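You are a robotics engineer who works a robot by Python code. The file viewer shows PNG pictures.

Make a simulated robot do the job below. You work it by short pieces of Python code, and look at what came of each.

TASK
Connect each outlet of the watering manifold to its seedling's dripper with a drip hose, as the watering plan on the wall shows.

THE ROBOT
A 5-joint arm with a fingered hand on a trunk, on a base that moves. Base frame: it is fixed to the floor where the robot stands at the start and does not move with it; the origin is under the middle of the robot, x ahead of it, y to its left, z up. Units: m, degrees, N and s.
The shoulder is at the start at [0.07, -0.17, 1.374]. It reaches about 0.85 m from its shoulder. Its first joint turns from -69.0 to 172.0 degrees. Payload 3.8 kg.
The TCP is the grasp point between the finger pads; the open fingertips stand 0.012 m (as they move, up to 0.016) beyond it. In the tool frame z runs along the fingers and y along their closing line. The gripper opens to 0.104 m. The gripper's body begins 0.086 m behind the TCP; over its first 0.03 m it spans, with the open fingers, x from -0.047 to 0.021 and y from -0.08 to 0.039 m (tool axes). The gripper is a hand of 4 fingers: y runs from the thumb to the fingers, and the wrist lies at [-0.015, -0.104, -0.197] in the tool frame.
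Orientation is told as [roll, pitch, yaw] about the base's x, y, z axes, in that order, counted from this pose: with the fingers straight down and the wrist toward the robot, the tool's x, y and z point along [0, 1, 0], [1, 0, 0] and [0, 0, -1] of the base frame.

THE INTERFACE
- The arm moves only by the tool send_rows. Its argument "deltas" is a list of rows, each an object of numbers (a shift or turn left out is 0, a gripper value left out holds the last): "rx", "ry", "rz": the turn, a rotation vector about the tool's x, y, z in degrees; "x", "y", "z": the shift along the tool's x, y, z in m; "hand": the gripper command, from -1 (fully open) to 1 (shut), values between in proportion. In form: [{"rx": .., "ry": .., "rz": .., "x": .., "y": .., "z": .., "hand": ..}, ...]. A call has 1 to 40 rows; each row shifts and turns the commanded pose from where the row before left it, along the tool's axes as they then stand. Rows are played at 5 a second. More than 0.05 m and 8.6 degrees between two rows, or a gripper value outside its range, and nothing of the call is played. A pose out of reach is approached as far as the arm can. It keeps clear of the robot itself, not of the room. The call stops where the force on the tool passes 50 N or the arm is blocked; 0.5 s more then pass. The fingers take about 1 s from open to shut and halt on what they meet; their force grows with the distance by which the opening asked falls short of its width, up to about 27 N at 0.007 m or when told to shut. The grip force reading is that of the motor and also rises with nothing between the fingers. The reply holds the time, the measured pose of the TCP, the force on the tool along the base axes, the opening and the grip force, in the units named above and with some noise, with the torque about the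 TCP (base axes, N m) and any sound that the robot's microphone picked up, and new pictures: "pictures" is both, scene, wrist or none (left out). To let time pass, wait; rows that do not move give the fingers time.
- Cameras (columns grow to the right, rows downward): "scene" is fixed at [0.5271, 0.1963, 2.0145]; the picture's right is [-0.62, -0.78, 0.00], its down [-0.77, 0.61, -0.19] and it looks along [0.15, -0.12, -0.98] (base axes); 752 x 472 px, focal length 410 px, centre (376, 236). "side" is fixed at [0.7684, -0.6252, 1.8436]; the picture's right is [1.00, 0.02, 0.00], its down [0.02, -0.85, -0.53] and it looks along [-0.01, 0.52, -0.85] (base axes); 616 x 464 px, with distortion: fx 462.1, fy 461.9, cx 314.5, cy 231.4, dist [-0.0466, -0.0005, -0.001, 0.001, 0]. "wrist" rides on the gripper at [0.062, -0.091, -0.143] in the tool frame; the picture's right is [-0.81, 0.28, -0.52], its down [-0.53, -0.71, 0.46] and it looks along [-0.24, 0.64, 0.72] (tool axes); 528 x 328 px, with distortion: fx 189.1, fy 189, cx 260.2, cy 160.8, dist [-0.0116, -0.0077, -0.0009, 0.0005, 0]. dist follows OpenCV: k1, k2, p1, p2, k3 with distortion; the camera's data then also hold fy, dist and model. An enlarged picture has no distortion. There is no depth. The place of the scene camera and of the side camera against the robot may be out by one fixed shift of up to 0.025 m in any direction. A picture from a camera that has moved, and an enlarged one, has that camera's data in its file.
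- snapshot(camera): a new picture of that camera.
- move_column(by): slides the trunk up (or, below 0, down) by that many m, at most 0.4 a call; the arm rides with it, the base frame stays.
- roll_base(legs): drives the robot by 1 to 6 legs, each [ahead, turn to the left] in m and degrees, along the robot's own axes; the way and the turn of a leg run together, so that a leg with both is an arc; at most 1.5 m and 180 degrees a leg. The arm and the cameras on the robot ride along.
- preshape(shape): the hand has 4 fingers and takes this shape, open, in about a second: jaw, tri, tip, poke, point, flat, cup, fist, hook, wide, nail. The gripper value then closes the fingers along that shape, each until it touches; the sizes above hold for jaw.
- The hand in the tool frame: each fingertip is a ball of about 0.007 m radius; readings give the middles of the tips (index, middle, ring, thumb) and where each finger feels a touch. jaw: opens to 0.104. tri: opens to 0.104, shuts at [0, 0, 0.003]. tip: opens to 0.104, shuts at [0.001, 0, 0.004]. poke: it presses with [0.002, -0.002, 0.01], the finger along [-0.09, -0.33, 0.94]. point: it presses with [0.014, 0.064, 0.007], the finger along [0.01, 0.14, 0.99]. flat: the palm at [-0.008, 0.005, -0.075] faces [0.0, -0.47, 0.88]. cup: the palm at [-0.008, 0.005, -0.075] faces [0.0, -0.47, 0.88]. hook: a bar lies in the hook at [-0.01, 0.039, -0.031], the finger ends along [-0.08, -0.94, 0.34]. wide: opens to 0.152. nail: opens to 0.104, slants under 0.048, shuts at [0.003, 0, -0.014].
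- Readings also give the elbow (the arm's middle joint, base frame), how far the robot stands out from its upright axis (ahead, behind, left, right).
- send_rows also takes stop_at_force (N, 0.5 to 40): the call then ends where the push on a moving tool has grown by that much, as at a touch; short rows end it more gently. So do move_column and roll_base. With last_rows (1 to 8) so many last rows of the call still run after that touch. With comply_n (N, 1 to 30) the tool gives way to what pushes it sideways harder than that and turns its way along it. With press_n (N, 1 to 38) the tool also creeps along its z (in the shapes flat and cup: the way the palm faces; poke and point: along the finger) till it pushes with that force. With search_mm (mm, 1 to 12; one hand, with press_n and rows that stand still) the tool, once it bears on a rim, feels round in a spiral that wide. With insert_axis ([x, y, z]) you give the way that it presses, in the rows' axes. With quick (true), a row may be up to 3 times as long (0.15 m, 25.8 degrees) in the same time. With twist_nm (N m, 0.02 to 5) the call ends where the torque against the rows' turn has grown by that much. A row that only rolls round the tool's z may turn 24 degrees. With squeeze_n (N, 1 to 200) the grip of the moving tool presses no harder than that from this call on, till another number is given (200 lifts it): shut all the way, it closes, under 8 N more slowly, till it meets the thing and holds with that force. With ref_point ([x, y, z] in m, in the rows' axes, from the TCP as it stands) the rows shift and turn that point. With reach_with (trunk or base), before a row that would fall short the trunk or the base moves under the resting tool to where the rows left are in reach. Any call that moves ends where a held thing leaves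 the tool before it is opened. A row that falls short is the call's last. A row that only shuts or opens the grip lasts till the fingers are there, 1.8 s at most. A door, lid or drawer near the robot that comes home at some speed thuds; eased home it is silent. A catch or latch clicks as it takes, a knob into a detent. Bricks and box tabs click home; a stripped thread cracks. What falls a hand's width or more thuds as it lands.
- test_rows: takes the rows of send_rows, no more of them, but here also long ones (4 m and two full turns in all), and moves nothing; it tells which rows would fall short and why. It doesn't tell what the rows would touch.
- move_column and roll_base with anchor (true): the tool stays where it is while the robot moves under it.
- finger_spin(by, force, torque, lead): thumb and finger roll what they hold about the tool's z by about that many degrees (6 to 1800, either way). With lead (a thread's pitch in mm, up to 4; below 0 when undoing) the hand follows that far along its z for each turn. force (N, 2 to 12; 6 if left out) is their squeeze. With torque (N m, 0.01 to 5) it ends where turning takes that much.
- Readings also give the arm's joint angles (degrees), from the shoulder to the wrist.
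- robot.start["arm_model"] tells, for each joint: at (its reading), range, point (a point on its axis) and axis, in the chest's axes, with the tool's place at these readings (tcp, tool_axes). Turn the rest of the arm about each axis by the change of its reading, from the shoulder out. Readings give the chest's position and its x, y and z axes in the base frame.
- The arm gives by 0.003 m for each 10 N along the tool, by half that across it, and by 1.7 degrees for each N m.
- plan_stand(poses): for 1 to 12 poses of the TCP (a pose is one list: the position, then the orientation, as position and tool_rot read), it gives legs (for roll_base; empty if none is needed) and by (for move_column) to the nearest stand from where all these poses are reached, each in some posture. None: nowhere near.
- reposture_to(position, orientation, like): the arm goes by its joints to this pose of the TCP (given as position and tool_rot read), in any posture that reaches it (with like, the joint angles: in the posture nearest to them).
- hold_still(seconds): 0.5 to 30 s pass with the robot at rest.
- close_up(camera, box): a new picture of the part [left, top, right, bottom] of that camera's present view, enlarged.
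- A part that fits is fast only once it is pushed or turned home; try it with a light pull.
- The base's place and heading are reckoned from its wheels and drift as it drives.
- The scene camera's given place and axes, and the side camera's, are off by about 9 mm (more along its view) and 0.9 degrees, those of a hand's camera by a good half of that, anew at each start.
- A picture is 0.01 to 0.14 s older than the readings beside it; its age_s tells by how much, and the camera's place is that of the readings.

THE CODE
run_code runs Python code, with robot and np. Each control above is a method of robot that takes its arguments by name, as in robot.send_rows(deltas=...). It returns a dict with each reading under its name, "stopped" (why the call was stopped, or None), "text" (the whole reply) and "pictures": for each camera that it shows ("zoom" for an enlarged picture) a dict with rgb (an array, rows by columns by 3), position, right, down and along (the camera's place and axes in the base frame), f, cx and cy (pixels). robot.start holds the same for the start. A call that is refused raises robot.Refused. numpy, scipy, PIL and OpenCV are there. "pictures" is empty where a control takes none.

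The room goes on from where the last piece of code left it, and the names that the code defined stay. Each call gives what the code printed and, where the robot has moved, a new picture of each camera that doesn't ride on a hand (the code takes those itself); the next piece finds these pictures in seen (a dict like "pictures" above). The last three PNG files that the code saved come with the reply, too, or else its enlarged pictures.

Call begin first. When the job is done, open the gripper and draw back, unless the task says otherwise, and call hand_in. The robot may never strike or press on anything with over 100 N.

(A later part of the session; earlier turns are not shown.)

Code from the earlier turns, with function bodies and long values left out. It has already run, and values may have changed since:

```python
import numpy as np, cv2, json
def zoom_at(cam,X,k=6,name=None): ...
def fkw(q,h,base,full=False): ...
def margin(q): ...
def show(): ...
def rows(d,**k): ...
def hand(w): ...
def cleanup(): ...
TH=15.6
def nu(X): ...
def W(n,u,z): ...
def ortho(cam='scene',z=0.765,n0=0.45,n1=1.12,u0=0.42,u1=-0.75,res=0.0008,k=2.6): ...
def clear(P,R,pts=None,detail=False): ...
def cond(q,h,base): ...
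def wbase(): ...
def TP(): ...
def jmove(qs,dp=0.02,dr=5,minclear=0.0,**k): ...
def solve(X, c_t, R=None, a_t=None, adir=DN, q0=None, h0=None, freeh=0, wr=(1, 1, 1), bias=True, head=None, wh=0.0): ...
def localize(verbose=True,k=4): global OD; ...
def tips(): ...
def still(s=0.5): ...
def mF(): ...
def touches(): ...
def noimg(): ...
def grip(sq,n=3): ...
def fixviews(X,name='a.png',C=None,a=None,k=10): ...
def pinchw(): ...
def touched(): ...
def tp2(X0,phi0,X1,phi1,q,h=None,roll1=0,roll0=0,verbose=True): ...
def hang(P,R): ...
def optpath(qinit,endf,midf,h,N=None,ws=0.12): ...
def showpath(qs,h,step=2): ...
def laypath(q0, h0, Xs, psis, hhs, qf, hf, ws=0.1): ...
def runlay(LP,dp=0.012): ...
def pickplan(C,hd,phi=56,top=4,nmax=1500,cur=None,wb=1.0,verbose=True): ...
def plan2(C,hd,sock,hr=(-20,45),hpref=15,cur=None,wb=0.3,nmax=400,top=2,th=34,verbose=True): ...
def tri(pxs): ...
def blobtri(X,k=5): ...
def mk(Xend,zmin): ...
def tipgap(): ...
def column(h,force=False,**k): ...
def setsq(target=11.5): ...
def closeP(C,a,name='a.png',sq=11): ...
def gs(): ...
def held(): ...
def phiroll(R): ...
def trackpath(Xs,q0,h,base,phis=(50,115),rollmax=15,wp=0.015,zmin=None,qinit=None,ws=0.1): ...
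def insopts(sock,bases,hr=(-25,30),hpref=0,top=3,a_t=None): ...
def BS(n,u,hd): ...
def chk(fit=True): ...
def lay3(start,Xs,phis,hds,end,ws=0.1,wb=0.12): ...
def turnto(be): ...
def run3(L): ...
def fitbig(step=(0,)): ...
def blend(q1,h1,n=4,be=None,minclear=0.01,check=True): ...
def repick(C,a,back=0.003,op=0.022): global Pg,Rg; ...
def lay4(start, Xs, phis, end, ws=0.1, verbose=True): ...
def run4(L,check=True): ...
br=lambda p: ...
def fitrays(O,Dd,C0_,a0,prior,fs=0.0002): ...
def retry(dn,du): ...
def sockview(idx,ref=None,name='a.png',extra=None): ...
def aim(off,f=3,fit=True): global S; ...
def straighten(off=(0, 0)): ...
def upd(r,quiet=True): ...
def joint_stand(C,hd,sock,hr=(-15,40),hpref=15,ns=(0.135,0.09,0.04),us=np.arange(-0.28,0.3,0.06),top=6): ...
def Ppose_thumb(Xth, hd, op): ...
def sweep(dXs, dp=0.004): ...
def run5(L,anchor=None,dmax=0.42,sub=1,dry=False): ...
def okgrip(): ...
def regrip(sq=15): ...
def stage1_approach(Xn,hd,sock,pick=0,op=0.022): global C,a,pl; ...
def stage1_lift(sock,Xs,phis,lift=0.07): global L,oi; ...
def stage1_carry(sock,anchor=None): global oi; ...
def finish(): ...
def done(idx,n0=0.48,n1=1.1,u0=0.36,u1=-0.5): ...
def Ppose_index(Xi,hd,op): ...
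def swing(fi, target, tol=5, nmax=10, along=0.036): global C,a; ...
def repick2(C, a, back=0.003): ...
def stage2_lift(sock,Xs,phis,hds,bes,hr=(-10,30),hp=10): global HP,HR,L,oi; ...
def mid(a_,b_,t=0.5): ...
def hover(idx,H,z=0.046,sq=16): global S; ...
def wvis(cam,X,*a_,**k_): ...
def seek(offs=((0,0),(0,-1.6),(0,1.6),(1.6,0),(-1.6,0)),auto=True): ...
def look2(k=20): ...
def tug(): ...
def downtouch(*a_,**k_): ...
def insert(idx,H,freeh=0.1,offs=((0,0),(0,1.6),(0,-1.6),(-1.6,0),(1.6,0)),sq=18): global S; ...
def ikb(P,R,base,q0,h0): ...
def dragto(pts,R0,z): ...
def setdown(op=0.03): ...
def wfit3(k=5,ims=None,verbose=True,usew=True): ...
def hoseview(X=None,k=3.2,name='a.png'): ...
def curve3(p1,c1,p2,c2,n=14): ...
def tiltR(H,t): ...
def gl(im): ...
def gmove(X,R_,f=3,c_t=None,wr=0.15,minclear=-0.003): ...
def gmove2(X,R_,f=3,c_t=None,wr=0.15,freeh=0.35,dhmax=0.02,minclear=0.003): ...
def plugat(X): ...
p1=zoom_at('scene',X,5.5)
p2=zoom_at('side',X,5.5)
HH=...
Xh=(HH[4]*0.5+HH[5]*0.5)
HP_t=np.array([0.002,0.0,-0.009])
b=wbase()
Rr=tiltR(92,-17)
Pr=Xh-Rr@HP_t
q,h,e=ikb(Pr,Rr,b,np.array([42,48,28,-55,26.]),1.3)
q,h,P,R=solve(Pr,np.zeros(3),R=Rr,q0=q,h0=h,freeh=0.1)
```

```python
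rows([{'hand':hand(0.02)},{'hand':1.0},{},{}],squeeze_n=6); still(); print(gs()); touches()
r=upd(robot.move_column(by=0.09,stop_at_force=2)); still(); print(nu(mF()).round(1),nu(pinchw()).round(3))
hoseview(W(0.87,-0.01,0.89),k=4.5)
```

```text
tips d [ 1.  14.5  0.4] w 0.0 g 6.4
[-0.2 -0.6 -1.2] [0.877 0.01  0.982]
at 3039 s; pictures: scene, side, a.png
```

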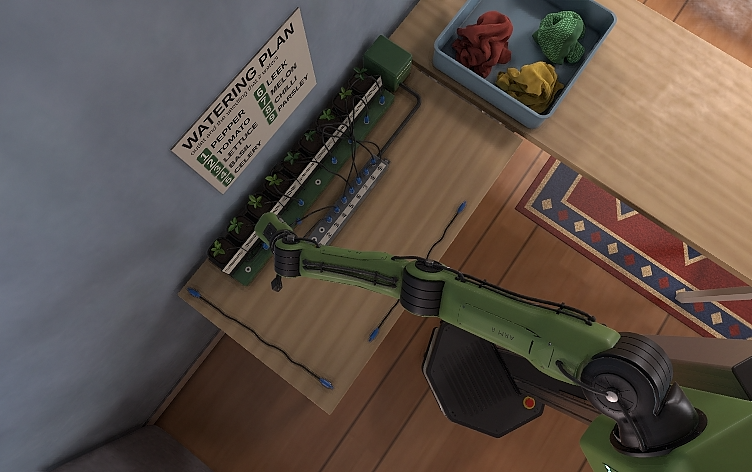

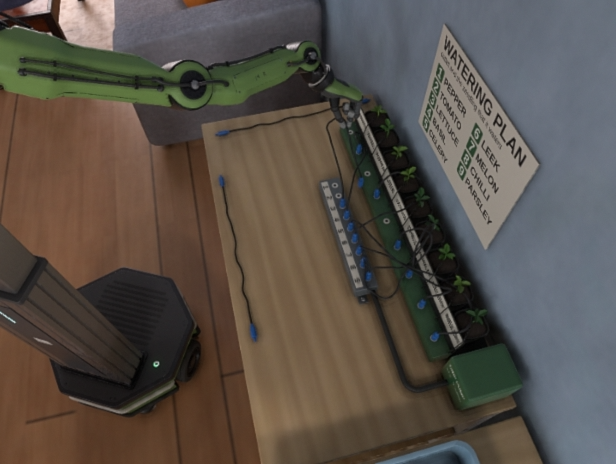

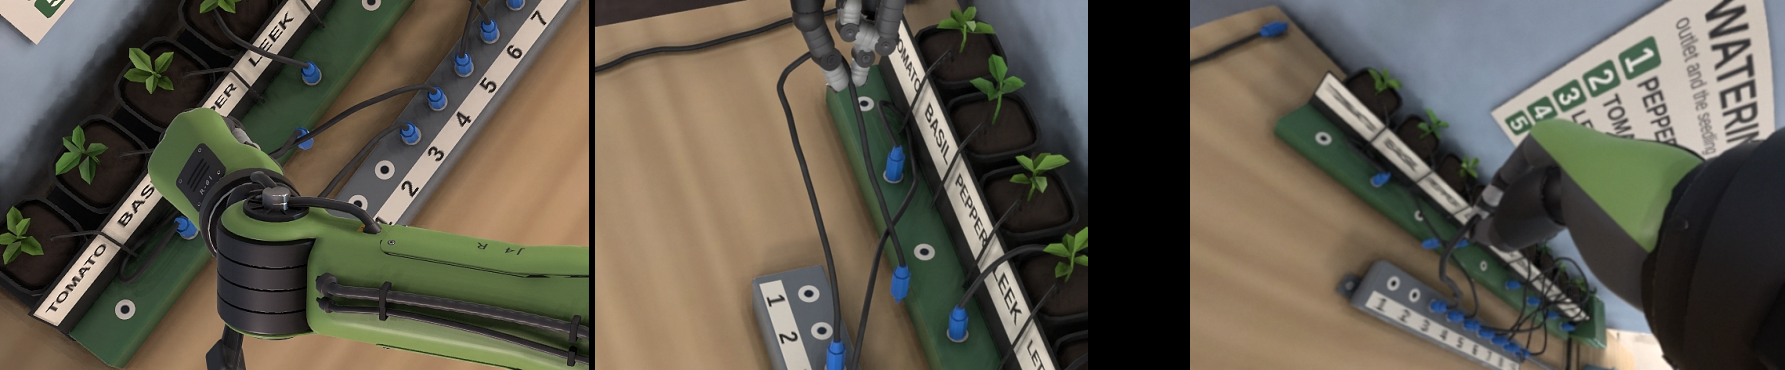

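```python
HP_t=np.array([0.001,0,0.003])
for X_,H,t in [((0.85,0.01,0.98),96,-22),((0.81,0.025,0.962),102,-28),((0.77,0.028,0.935),108,-34),((0.735,0.022,0.91),114,-40),((0.705,0.005,0.89),120,-44)]:
    ok=gmove2(W(*X_),tiltR(H,t),f=2,wr=0.2,freeh=0.25,dhmax=0.012)
    if not ok or np.linalg.norm(mF())>2.5: break
hoseview(W(0.82,-0.01,0.85),k=4.5)
```

```text
[0.85  0.011 0.979] phi 22 roll 0 xhead 96 F [ 0.2 -0.4 -0.6] tips d [ 1.  14.5  0.4] w 0.0 g 6.2 [ 28.  44.  48. -64.  31.] 1.415
[0.809 0.026 0.963] phi 26 roll -1 xhead 103 F [ 0.1 -0.3 -0.5] tips d [ 1.  14.5  0.4] w 0.0 g 5.9 [ 19.  43.  63. -70.  30.] 1.407
[0.77  0.029 0.937] phi 29 roll -2 xhead 111 F [ 0.4 -0.4 -0.8] tips d [ 1.  14.5  0.4] w 0.0 g 5.9 [ 11.  42.  75. -74.  28.] 1.387
[0.735 0.023 0.91 ] phi 33 roll -4 xhead 119 F [ 0.4 -0.5 -0.2] tips d [ 1.  14.5  0.4] w 0.0 g 6.2 [  4.  44.  87. -78.  25.] 1.351
[0.706 0.005 0.89 ] phi 38 roll -4 xhead 125 F [ 0.6 -0.2 -0.2] tips d [ 1.  14.5  0.4] w 0.0 g 5.4 [ -5.  47.  99. -81.  26.] 1.314
at 3070 s; pictures: scene, side, a.png
```

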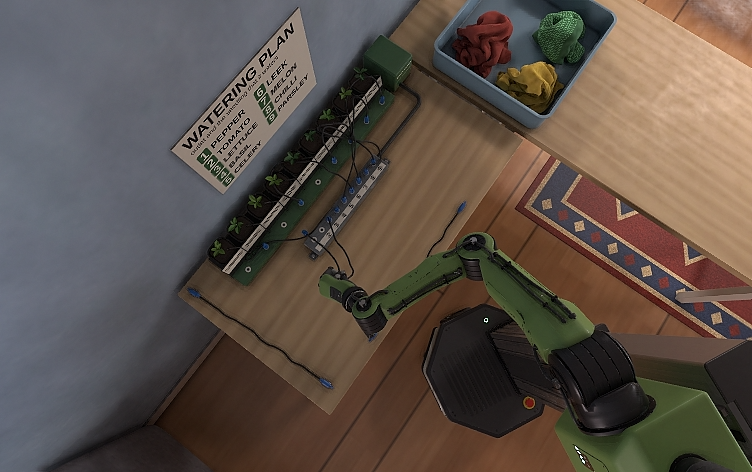

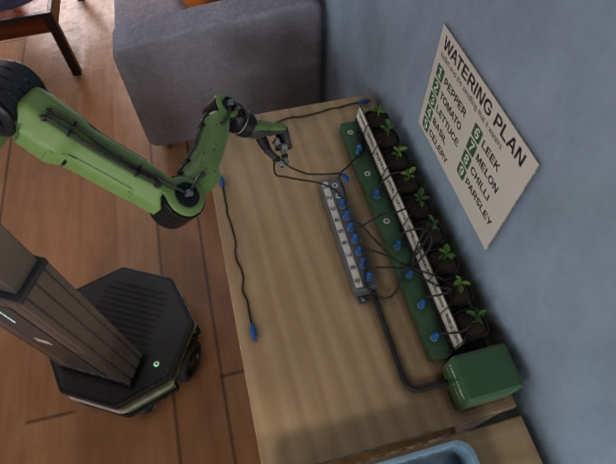

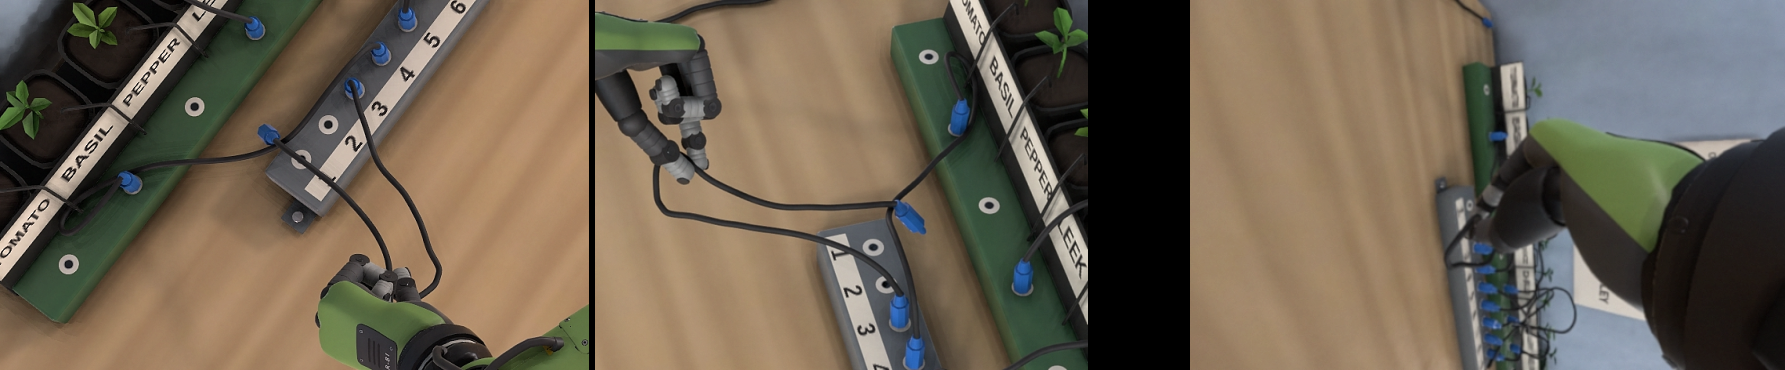

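```python
for X_,H,t in [((0.72,0.005,0.94),120,-44),((0.735,-0.005,0.985),118,-44),((0.74,-0.025,1.012),118,-44)]:
    ok=gmove2(W(*X_),tiltR(H,t),f=2,wr=0.2,freeh=0.1,dhmax=0.015)
    if not ok or np.linalg.norm(mF())>2.5: break
hoseview(W(0.82,-0.01,0.88),k=4.5)
```

```text
[0.72  0.004 0.939] phi 43 roll -1 xhead 121 F [ 0.1 -0.7 -0.1] tips d [ 1.  14.5  0.4] w 0.0 g 5.9 [ -3.  53. 106. -92.  25.] 1.285
[ 0.735 -0.005  0.985] phi 45 roll 0 xhead 117 F [ 0.5 -0.2 -0.6] tips d [ 0.8 14.   2.2] w 0.0 g 5.9 [ -0.  55. 105. -95.  24.] 1.308
[ 0.739 -0.023  1.013] phi 46 roll 1 xhead 117 F [ 0.4 -0.1 -0.7] tips d [ 0.8 14.   2.2] w 0.0 g 5.9 [ -5.  57. 103. -90.  29.] 1.358
at 3094 s; pictures: scene, side, a.png
```

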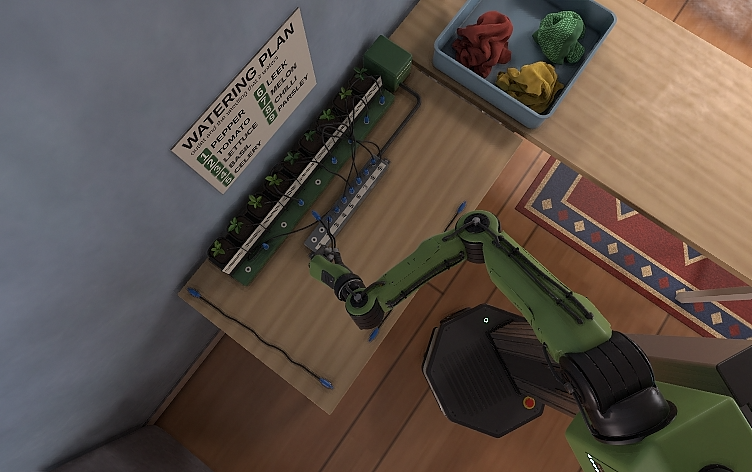

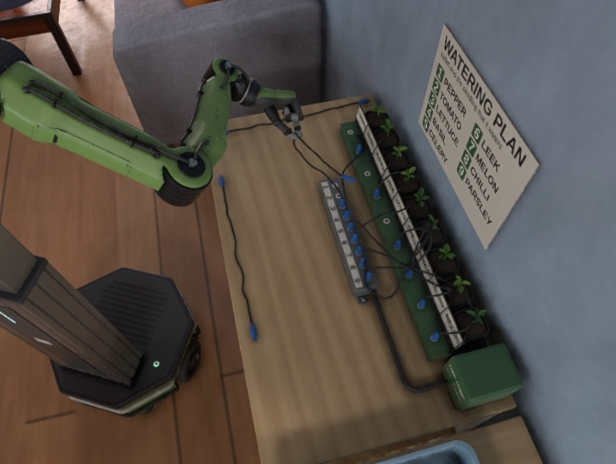

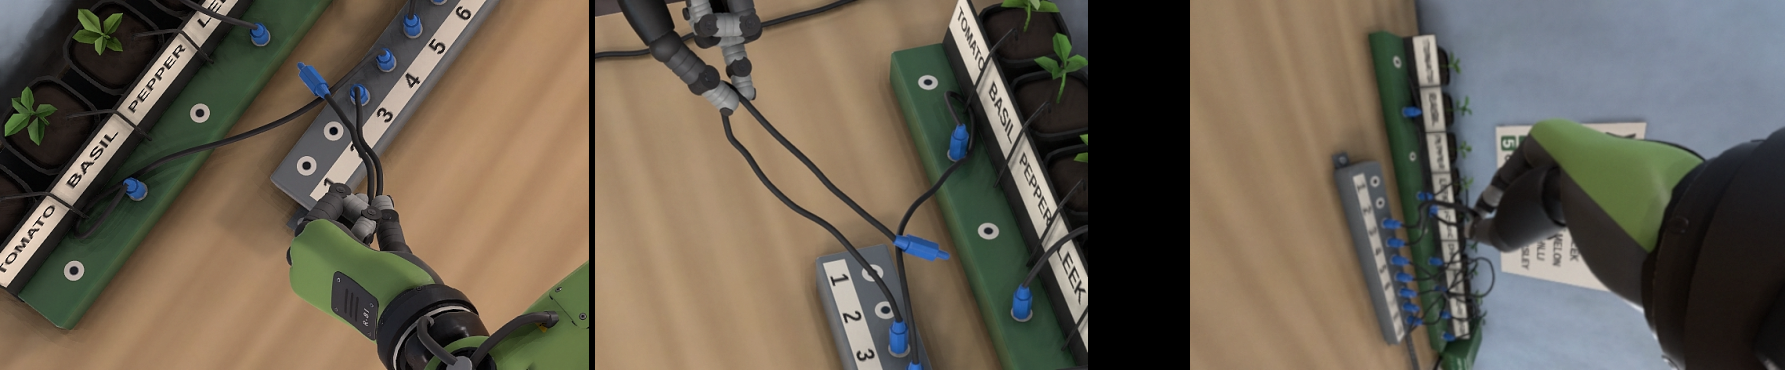

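```python
for X_,H,t in [((0.725,0.0,0.995),118,-44),((0.715,0.025,0.965),118,-44),((0.705,0.045,0.93),118,-44)]:
    ok=gmove2(W(*X_),tiltR(H,t),f=2,wr=0.2,freeh=0.1,dhmax=0.015)
    if not ok or np.linalg.norm(mF())>2.5: break
still(1); hoseview(W(0.80,0.0,0.86),k=4.5)
```

```text
[ 0.726 -0.001  0.996] phi 43 roll -0 xhead 119 F [ 0.7 -0.7 -0.5] tips d [ 0.8 14.   2.2] w 0.0 g 6.5 [ -2.  54. 105. -93.  26.] 1.336
[0.716 0.025 0.963] phi 42 roll -1 xhead 120 F [ 0.8 -0.3 -0.7] tips d [ 0.8 14.   2.2] w 0.0 g 5.6 [  4.  52. 108. -98.  21.] 1.277
[0.703 0.044 0.931] phi 41 roll -1 xhead 120 F [ 0.7 -0.6 -0.4] tips d [ 0.8 14.   2.2] w 0.0 g 5.4 [  10.   50.  111. -105.   16.] 1.208
at 3127 s; pictures: scene, side, a.png
```

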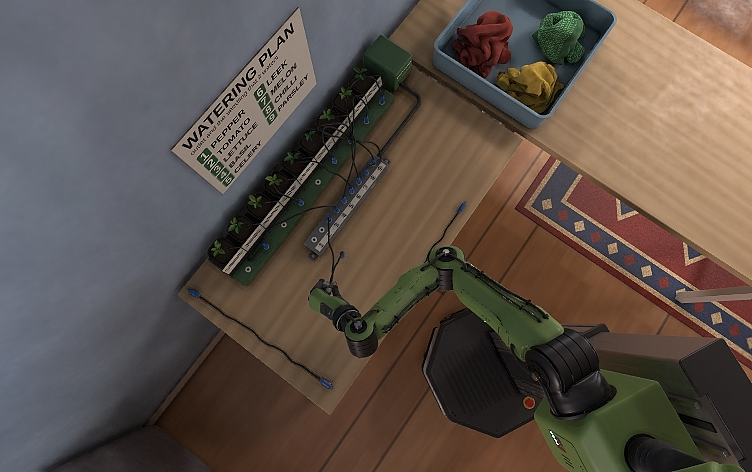

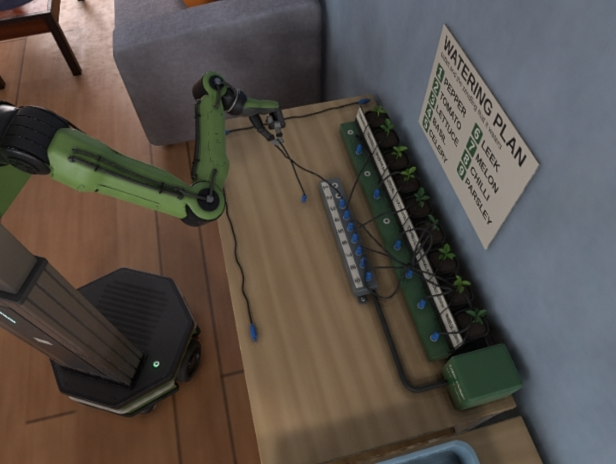

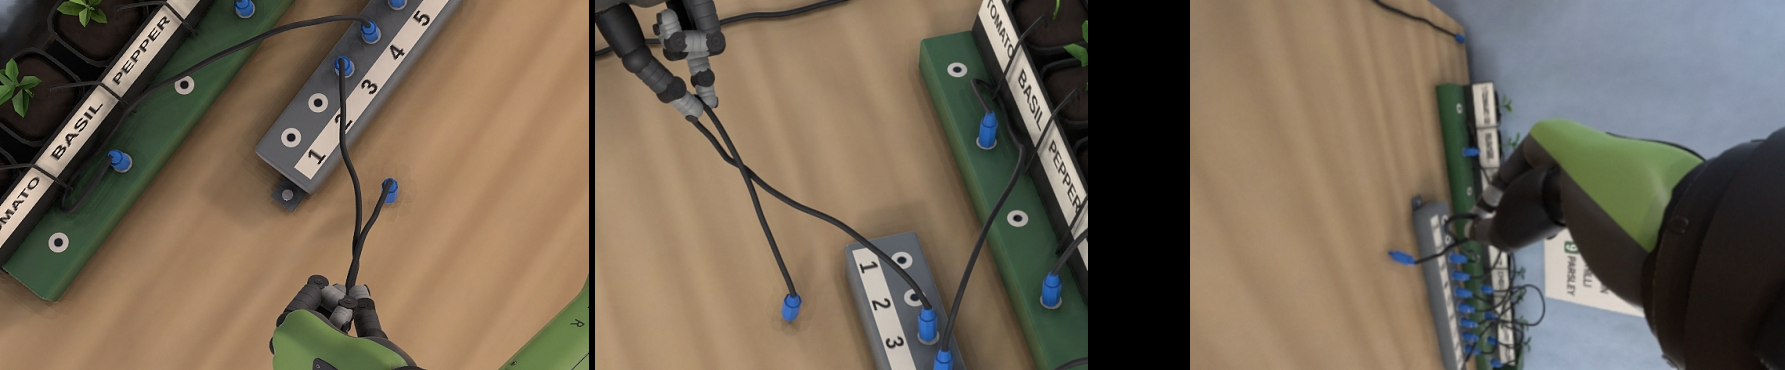

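```python
for X_,H,t in [((0.705,0.0,0.955),118,-44),((0.685,-0.06,0.965),116,-44),((0.675,-0.12,0.965),112,-44),((0.685,-0.18,0.955),108,-44),((0.695,-0.225,0.935),104,-44)]:
    ok=gmove2(W(*X_),tiltR(H,t),f=2,wr=0.15,freeh=0.15,dhmax=0.015)
    if not ok or np.linalg.norm(mF())>2.5: break
still(1); hoseview(W(0.74,-0.2,0.85),k=4)
```

```text
[0.704 0.001 0.955] phi 47 roll 1 xhead 116 F [-0.3 -0.2 -0.3] tips d [ 0.8 14.   2.2] w 0.0 g 5.7 [   2.   57.  115. -107.   22.] 1.224
[ 0.685 -0.061  0.965] phi 50 roll 3 xhead 111 F [-0.1 -0.2  0.1] tips d [ 0.8 14.   2.2] w 0.0 g 6.1 [ -18.   64.  118. -102.   42.] 1.289
[ 0.675 -0.121  0.967] phi 48 roll 3 xhead 108 F [ 0.1 -0.1 -0.2] tips d [ 0.8 14.   2.2] w 0.0 g 5.9 [-34.  67. 114. -93.  59.] 1.355
[ 0.687 -0.179  0.955] phi 46 roll 2 xhead 106 F [ 0.2  0.1 -0.1] tips d [ 0.8 14.   2.2] w 0.0 g 6.2 [-41.  67. 104. -82.  67.] 1.395
[ 0.694 -0.225  0.935] phi 45 roll 1 xhead 103 F [ 0.4  0.3 -0. ] tips d [ 0.8 14.   2.2] w 0.0 g 6.2 [-42.  64.  95. -73.  69.] 1.411
at 3177 s; pictures: scene, side, a.png
```

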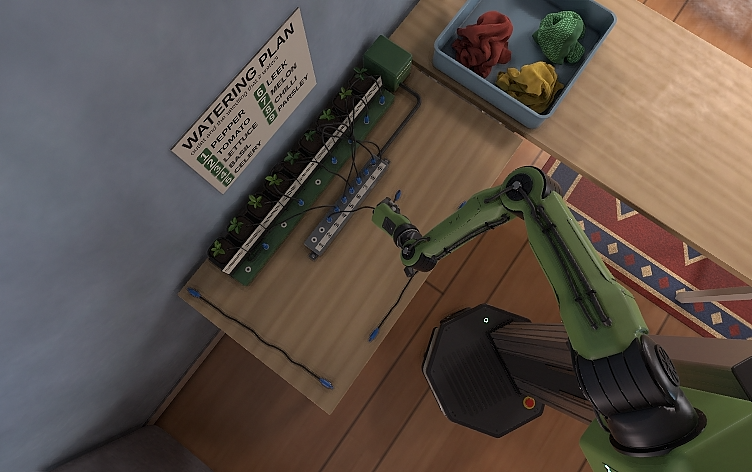

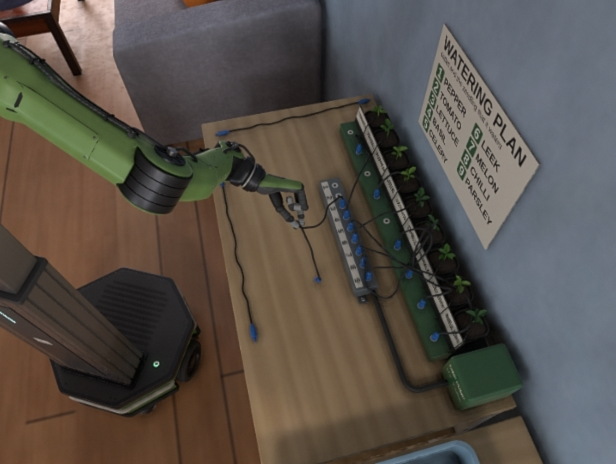

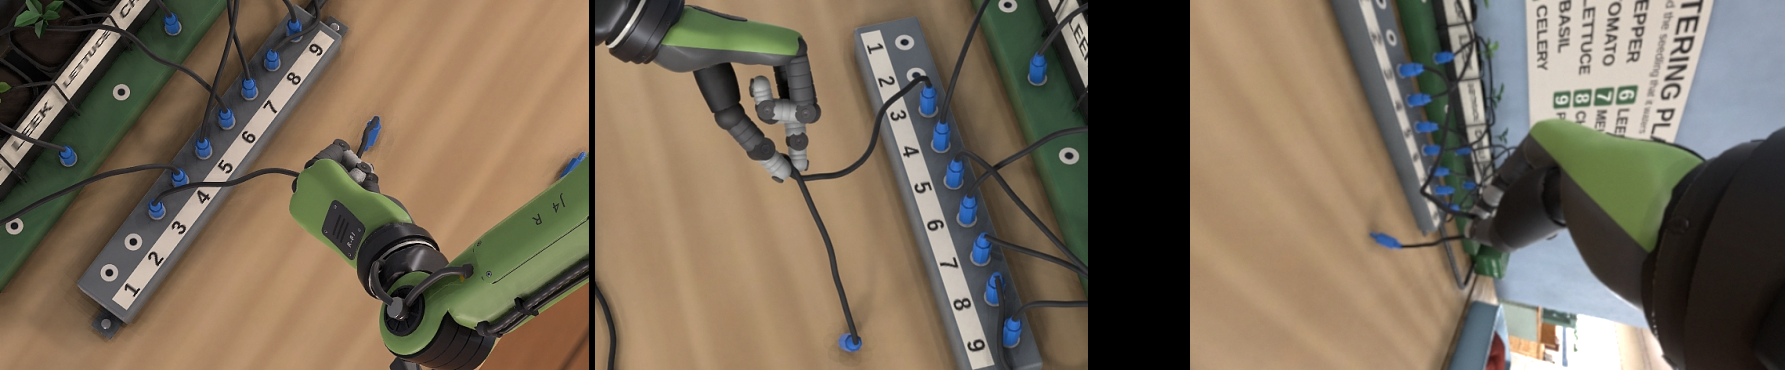

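```python
import inspect
print([k for k in ['show','gmove2','tiltR','gl','ortho','zoom_at','fixviews','hoseview','curve3','still','mF'] if k in globals()])
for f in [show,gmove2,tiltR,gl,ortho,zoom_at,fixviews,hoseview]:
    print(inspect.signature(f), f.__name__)
r=still(0.5)
print(r['text'])
```

```text
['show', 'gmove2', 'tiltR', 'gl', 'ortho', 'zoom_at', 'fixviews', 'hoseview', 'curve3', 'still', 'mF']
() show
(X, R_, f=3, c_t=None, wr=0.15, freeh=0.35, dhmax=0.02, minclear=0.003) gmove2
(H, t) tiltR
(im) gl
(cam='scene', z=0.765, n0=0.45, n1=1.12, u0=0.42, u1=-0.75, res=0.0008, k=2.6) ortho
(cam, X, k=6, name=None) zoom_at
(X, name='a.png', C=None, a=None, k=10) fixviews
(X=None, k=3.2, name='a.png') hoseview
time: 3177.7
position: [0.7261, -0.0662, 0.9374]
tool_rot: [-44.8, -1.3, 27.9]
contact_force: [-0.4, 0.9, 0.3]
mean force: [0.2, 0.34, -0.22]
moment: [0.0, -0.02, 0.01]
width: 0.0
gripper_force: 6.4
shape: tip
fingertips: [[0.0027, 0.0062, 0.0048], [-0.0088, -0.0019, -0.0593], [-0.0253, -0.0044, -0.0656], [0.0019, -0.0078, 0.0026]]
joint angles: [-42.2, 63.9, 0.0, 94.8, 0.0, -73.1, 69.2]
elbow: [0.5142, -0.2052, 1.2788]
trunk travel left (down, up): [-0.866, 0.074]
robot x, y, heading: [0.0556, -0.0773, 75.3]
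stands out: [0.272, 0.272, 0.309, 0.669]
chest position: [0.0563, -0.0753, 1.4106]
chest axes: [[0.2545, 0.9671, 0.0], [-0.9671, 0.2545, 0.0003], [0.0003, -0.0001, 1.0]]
at 3178 s; pictures: scene, side
```

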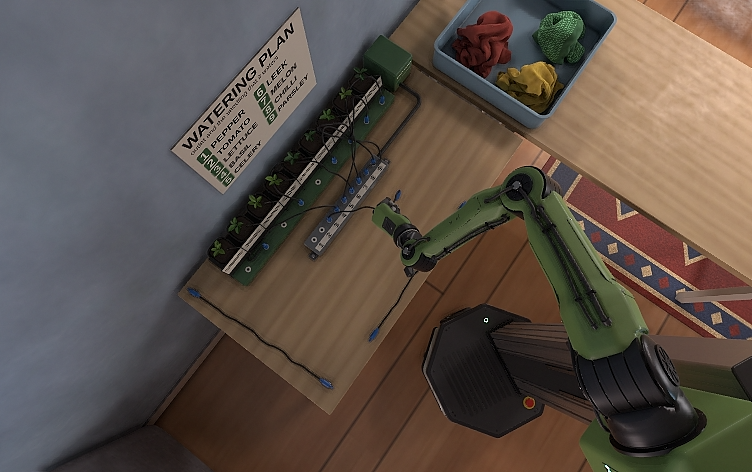

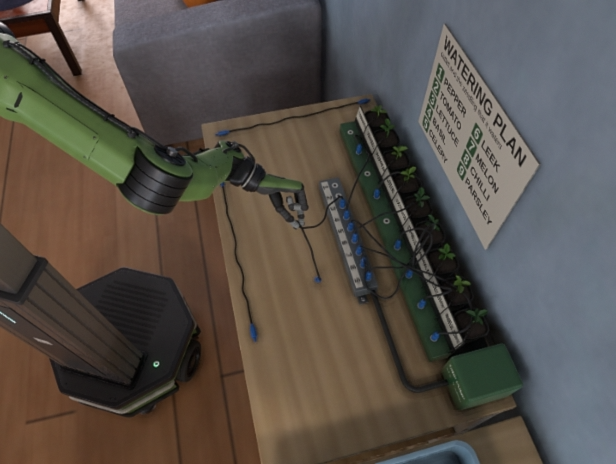

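```python
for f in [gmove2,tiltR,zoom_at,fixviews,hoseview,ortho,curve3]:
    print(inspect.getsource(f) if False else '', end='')
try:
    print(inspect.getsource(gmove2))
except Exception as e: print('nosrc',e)
print(nu(pinchw()), pinchw())
fixviews(W(0.72,-0.27,0.85),k=4)
```

```text
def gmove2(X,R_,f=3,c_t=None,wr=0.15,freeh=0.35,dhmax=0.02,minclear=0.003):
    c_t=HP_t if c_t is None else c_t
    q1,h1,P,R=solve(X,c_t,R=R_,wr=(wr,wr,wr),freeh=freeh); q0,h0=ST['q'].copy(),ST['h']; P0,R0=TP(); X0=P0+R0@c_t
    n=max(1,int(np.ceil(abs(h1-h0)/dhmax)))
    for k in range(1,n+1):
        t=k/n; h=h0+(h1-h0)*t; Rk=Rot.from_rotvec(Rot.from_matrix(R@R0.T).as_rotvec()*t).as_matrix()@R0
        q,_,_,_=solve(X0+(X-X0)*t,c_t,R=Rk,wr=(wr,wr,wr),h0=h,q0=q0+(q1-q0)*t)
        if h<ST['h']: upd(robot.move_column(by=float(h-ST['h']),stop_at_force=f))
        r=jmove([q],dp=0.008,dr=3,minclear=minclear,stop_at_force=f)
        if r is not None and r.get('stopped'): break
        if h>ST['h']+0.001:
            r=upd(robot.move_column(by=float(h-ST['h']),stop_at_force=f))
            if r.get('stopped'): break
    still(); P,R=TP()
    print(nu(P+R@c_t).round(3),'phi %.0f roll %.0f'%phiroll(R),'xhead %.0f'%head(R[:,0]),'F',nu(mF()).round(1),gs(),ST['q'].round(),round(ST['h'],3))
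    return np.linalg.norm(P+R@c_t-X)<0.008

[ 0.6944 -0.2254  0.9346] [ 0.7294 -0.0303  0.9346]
at 3178 s; pictures: a.png
```

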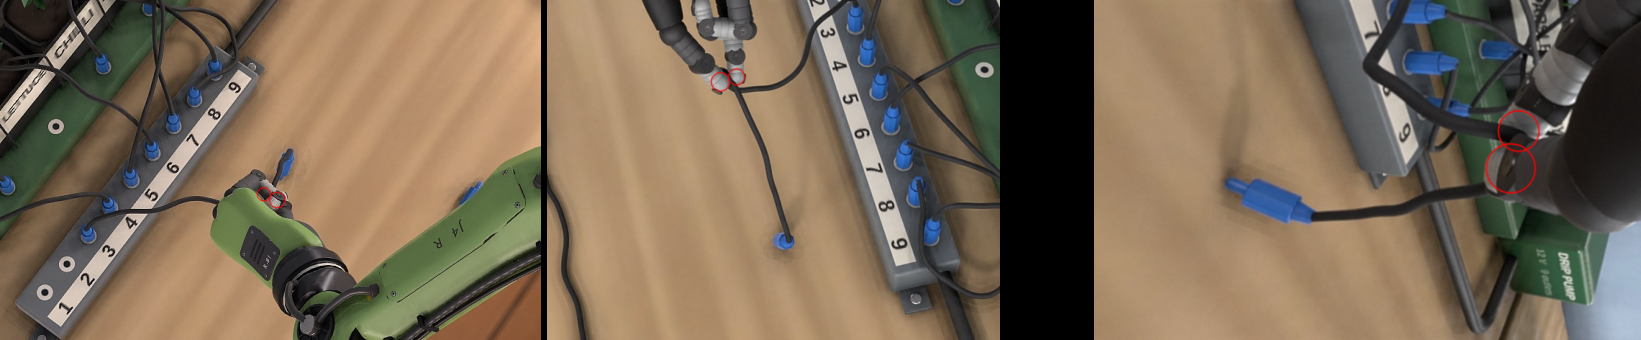

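```python
R_=tiltR(103,-45)
gmove2(W(0.675,-0.215,0.93),R_,f=2)
gmove2(W(0.675,-0.205,0.88),R_,f=2)
fixviews(W(0.70,-0.27,0.82),k=4)
```

```text
[ 0.675 -0.216  0.931] phi 45 roll -0 xhead 103 F [ 0.3  0.4 -0.2] tips d [ 0.8 14.   2.2] w 0.0 g 6.2 [-40.  61.  97. -78.  66.] 1.411
[ 0.675 -0.205  0.884] phi 42 roll -4 xhead 106 F [-0.  -0.2  0.6] tips d [ 0.8 14.   2.2] w 0.0 g 6.1 [-32.  54.  89. -72.  58.] 1.405
at 3184 s; pictures: scene, side, a.png
```

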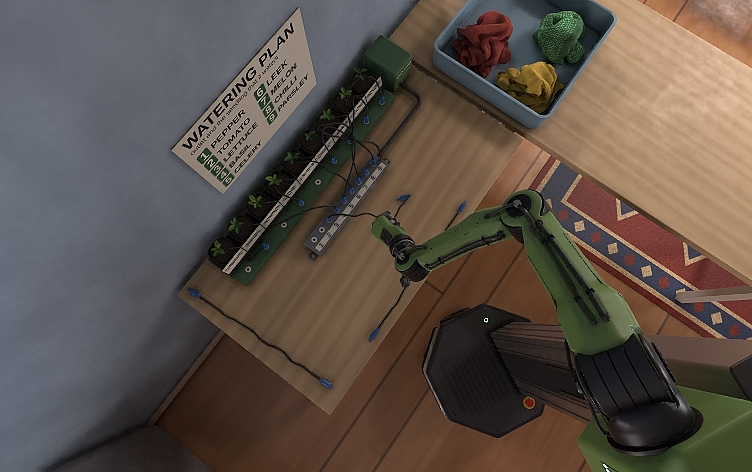

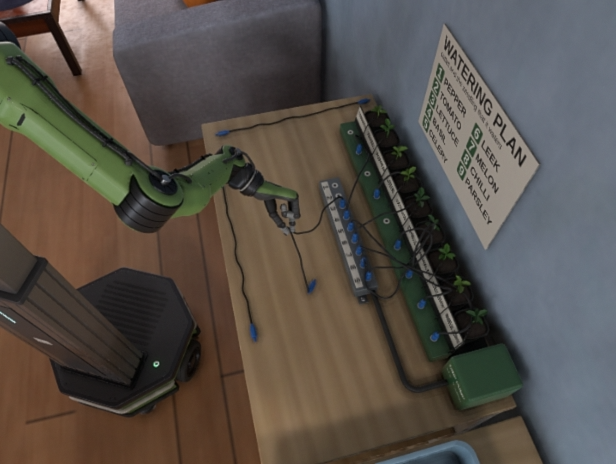

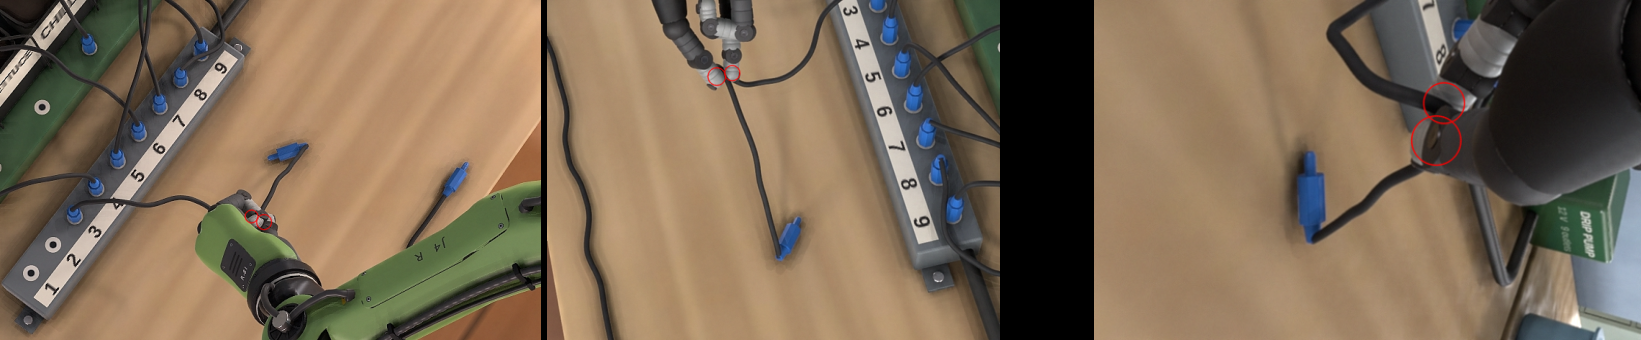

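```python
R_=tiltR(110,-42)
gmove2(W(0.665,-0.16,0.89),R_,f=2)
gmove2(W(0.655,-0.115,0.875),R_,f=2)
fixviews(W(0.69,-0.22,0.82),k=4)
```

```text
[ 0.665 -0.162  0.891] phi 39 roll -4 xhead 112 F [ 0.7  0.  -0.3] tips d [ 0.8 14.   2.2] w 0.0 g 5.7 [-33.  55.  97. -73.  57.] 1.395
[ 0.655 -0.115  0.875] phi 37 roll -6 xhead 114 F [ 0.4 -0.1  0.6] tips d [ 0.8 14.   2.2] w 0.0 g 6.5 [-25.  50.  98. -76.  49.] 1.38
at 3193 s; pictures: scene, side, a.png
```

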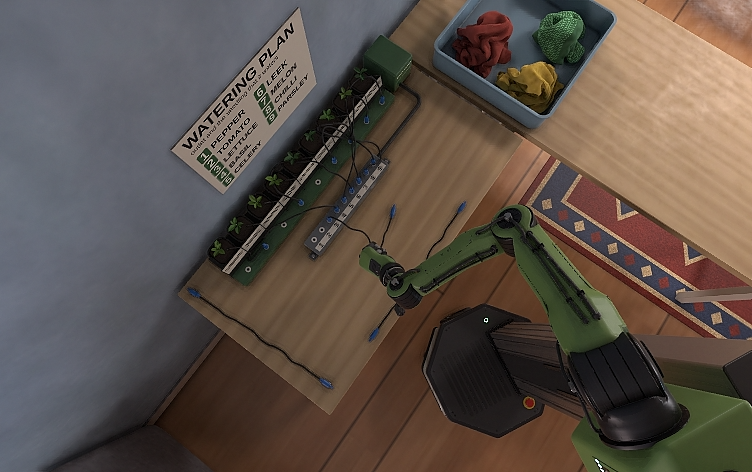

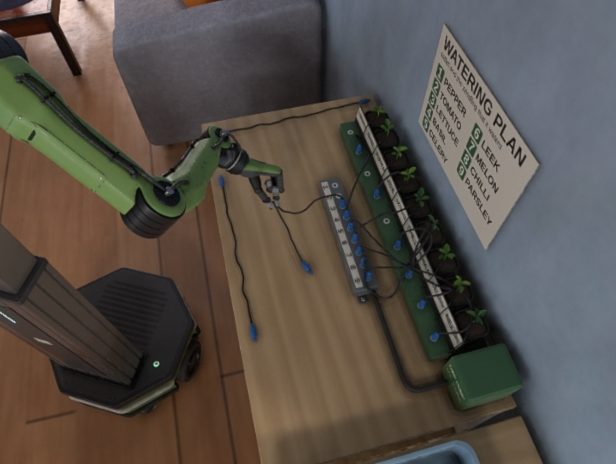

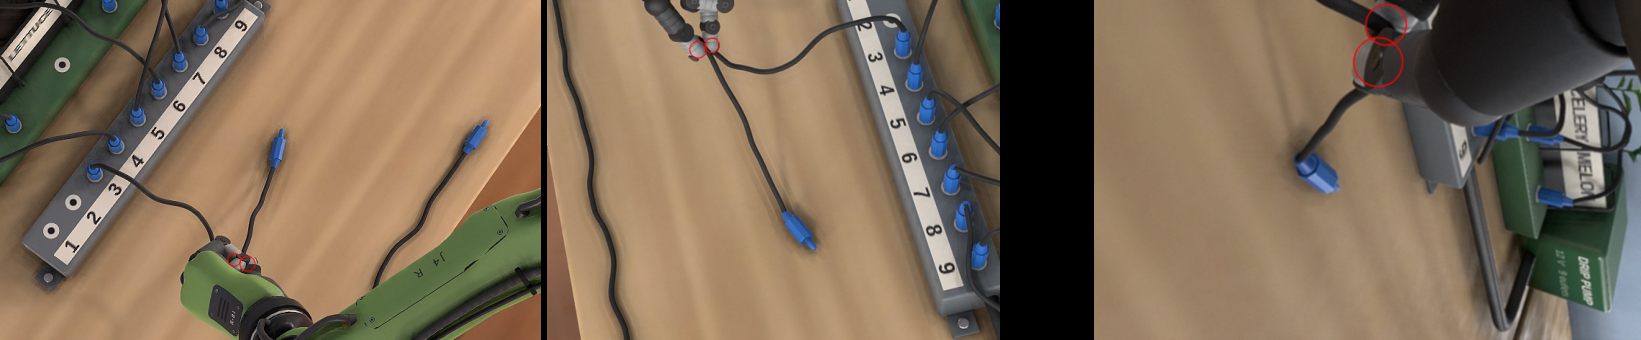

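```python
R_=tiltR(114,-37)
gmove2(W(0.65,-0.09,0.835),R_,f=2)
gmove2(W(0.648,-0.08,0.80),R_,f=2)
fixviews(W(0.69,-0.17,0.80),k=4)
```

```text
[ 0.65  -0.091  0.834] phi 32 roll -7 xhead 118 F [0.3 0.4 0.1] tips d [ 0.8 14.   2.2] w 0.0 g 6.2 [-23.  46.  94. -69.  45.] 1.367
[ 0.647 -0.08   0.801] phi 29 roll -7 xhead 119 F [-0.1 -0.3  0.3] tips d [ 0.8 14.   2.2] w 0.0 g 6.6 [-20.  43.  90. -65.  42.] 1.355
at 3200 s; pictures: scene, side, a.png
```

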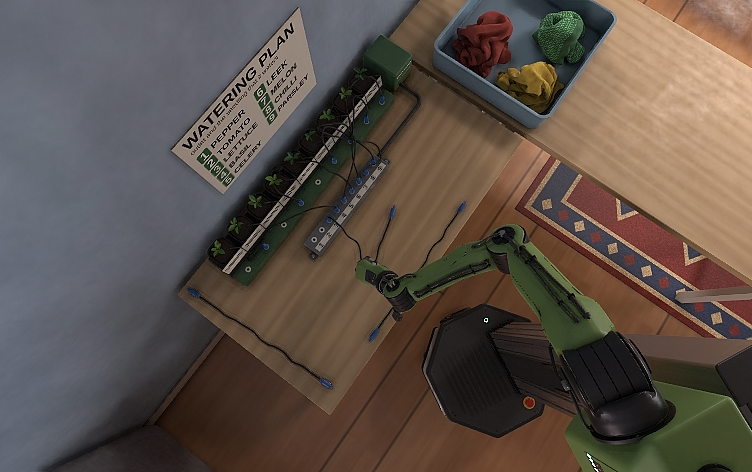

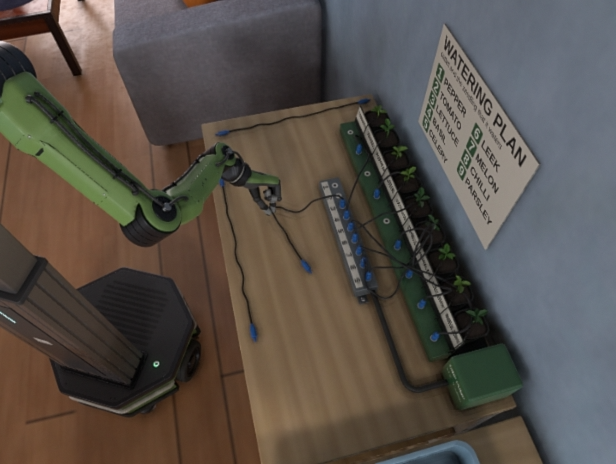

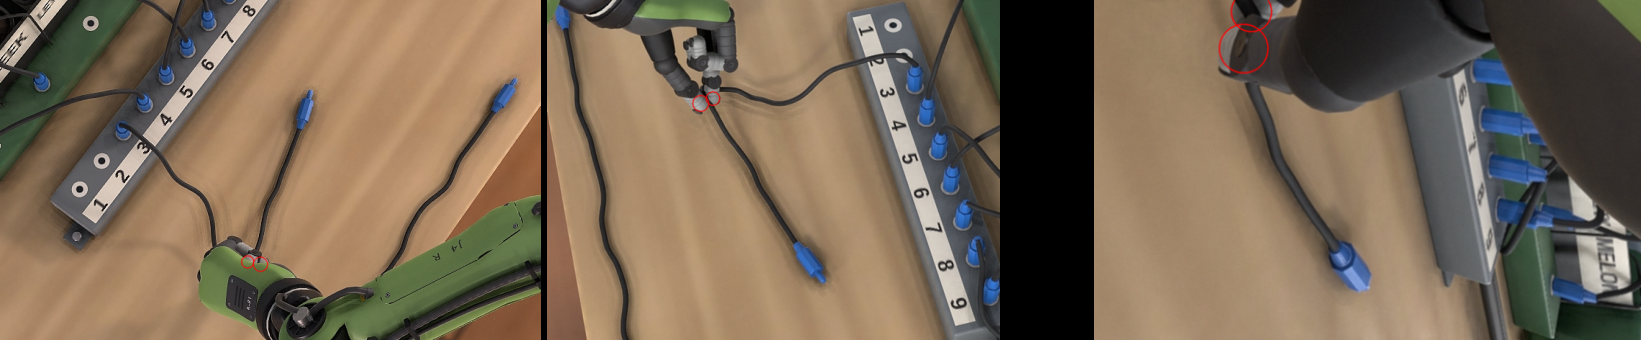

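```python
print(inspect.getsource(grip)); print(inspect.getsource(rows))
grip(0.02); still(0.5)
fixviews(W(0.66,-0.10,0.80),k=6,name='a.png')
grip(0.06); still(0.8)
fixviews(W(0.66,-0.10,0.80),k=5,name='b.png')
print(gs(), nu(mF()))
```

```text
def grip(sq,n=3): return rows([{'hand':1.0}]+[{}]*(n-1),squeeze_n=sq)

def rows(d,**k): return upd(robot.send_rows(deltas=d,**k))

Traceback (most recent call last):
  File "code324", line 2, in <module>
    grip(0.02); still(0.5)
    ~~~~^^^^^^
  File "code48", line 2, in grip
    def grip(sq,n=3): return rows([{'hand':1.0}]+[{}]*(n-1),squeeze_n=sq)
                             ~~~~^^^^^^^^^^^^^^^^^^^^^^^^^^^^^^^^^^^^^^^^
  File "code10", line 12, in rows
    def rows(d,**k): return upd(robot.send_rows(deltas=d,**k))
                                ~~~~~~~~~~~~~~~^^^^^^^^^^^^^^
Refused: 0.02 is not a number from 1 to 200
at 3200 s; pictures: none, as the robot has not moved
```

```python
rows([{'hand':hand(0.02)},{},{}]); still(0.5)
fixviews(W(0.66,-0.10,0.80),k=6,name='a.png')
rows([{'hand':hand(0.06)},{},{}]); still(0.8)
fixviews(W(0.66,-0.10,0.80),k=5,name='b.png')
print(gs(), nu(mF()))
```

```text
tips d [ 0.4 75.1  0.7] w 58.0 g 0.0 [ 0.0251 -0.0589 -0.1   ]
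at 3204 s; pictures: scene, side, a.png, b.png
```

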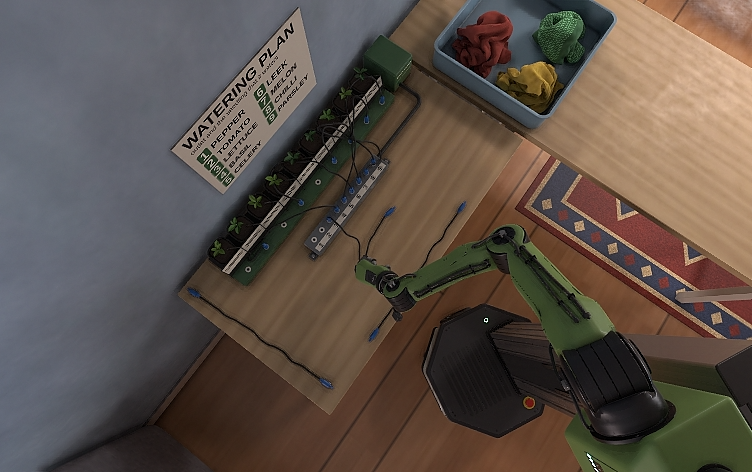

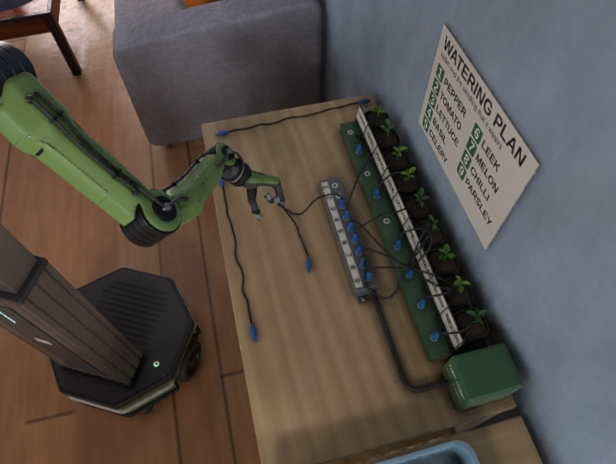

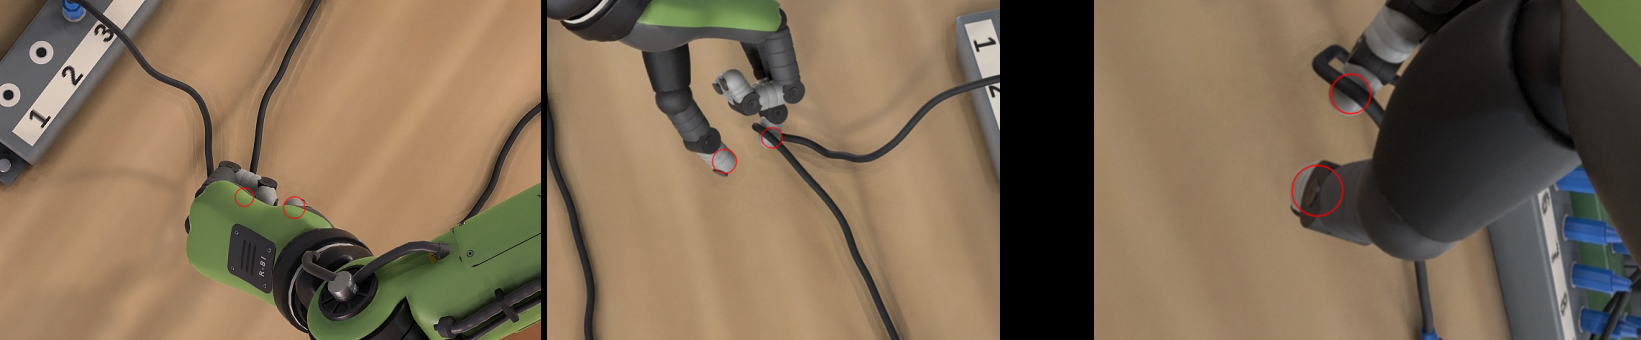

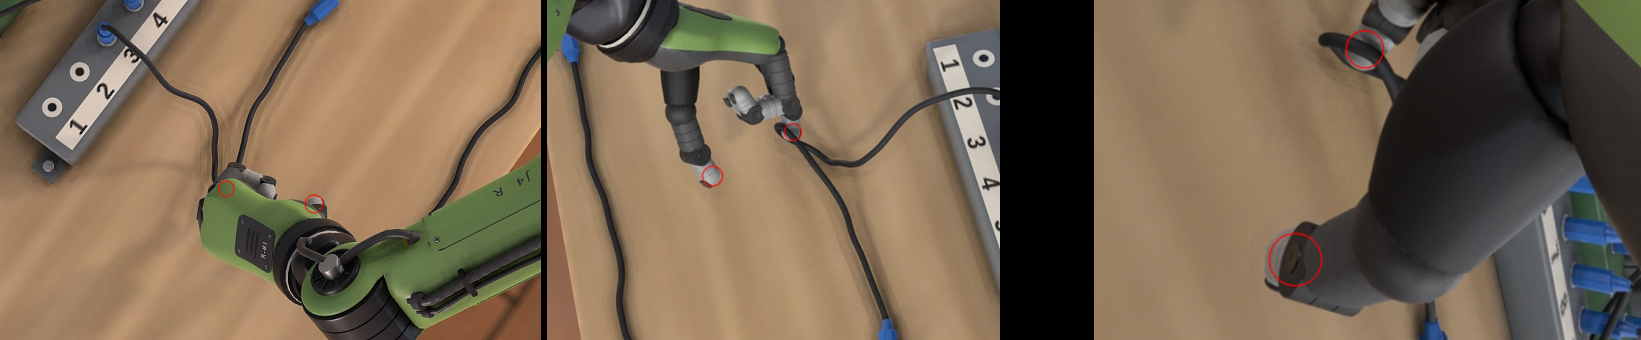

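```python
P,R=TP(); print('z axis',nu(R[:,2]).round(2),'y',nu(R[:,1]).round(2), 'x',nu(R[:,0]).round(2))
print([nu(P+R@np.array(t)).round(3) for t in tips()] if True else 0)
X=P+R@HP_t
gmove2(X-R[:,2]*0.025+W(0,-0.012,0)-W(0,0,0),R,f=2)
fixviews(W(0.67,-0.10,0.80),k=6,name='a.png')
```

```text
z axis [ 0.11 -0.49 -0.86] y [ 0.9   0.42 -0.13] x [-0.43  0.76 -0.49]
[array([ 0.681, -0.066,  0.795]), array([ 0.614, -0.098,  0.806])]
[ 0.644 -0.081  0.823] phi 31 roll -6 xhead 119 F [-0.3  0.4 -0.3] tips d [ 0.4 75.1  0.7] w 58.0 g 0.1 [-22.  46.  96. -69.  45.] 1.355
at 3207 s; pictures: scene, side, a.png
```

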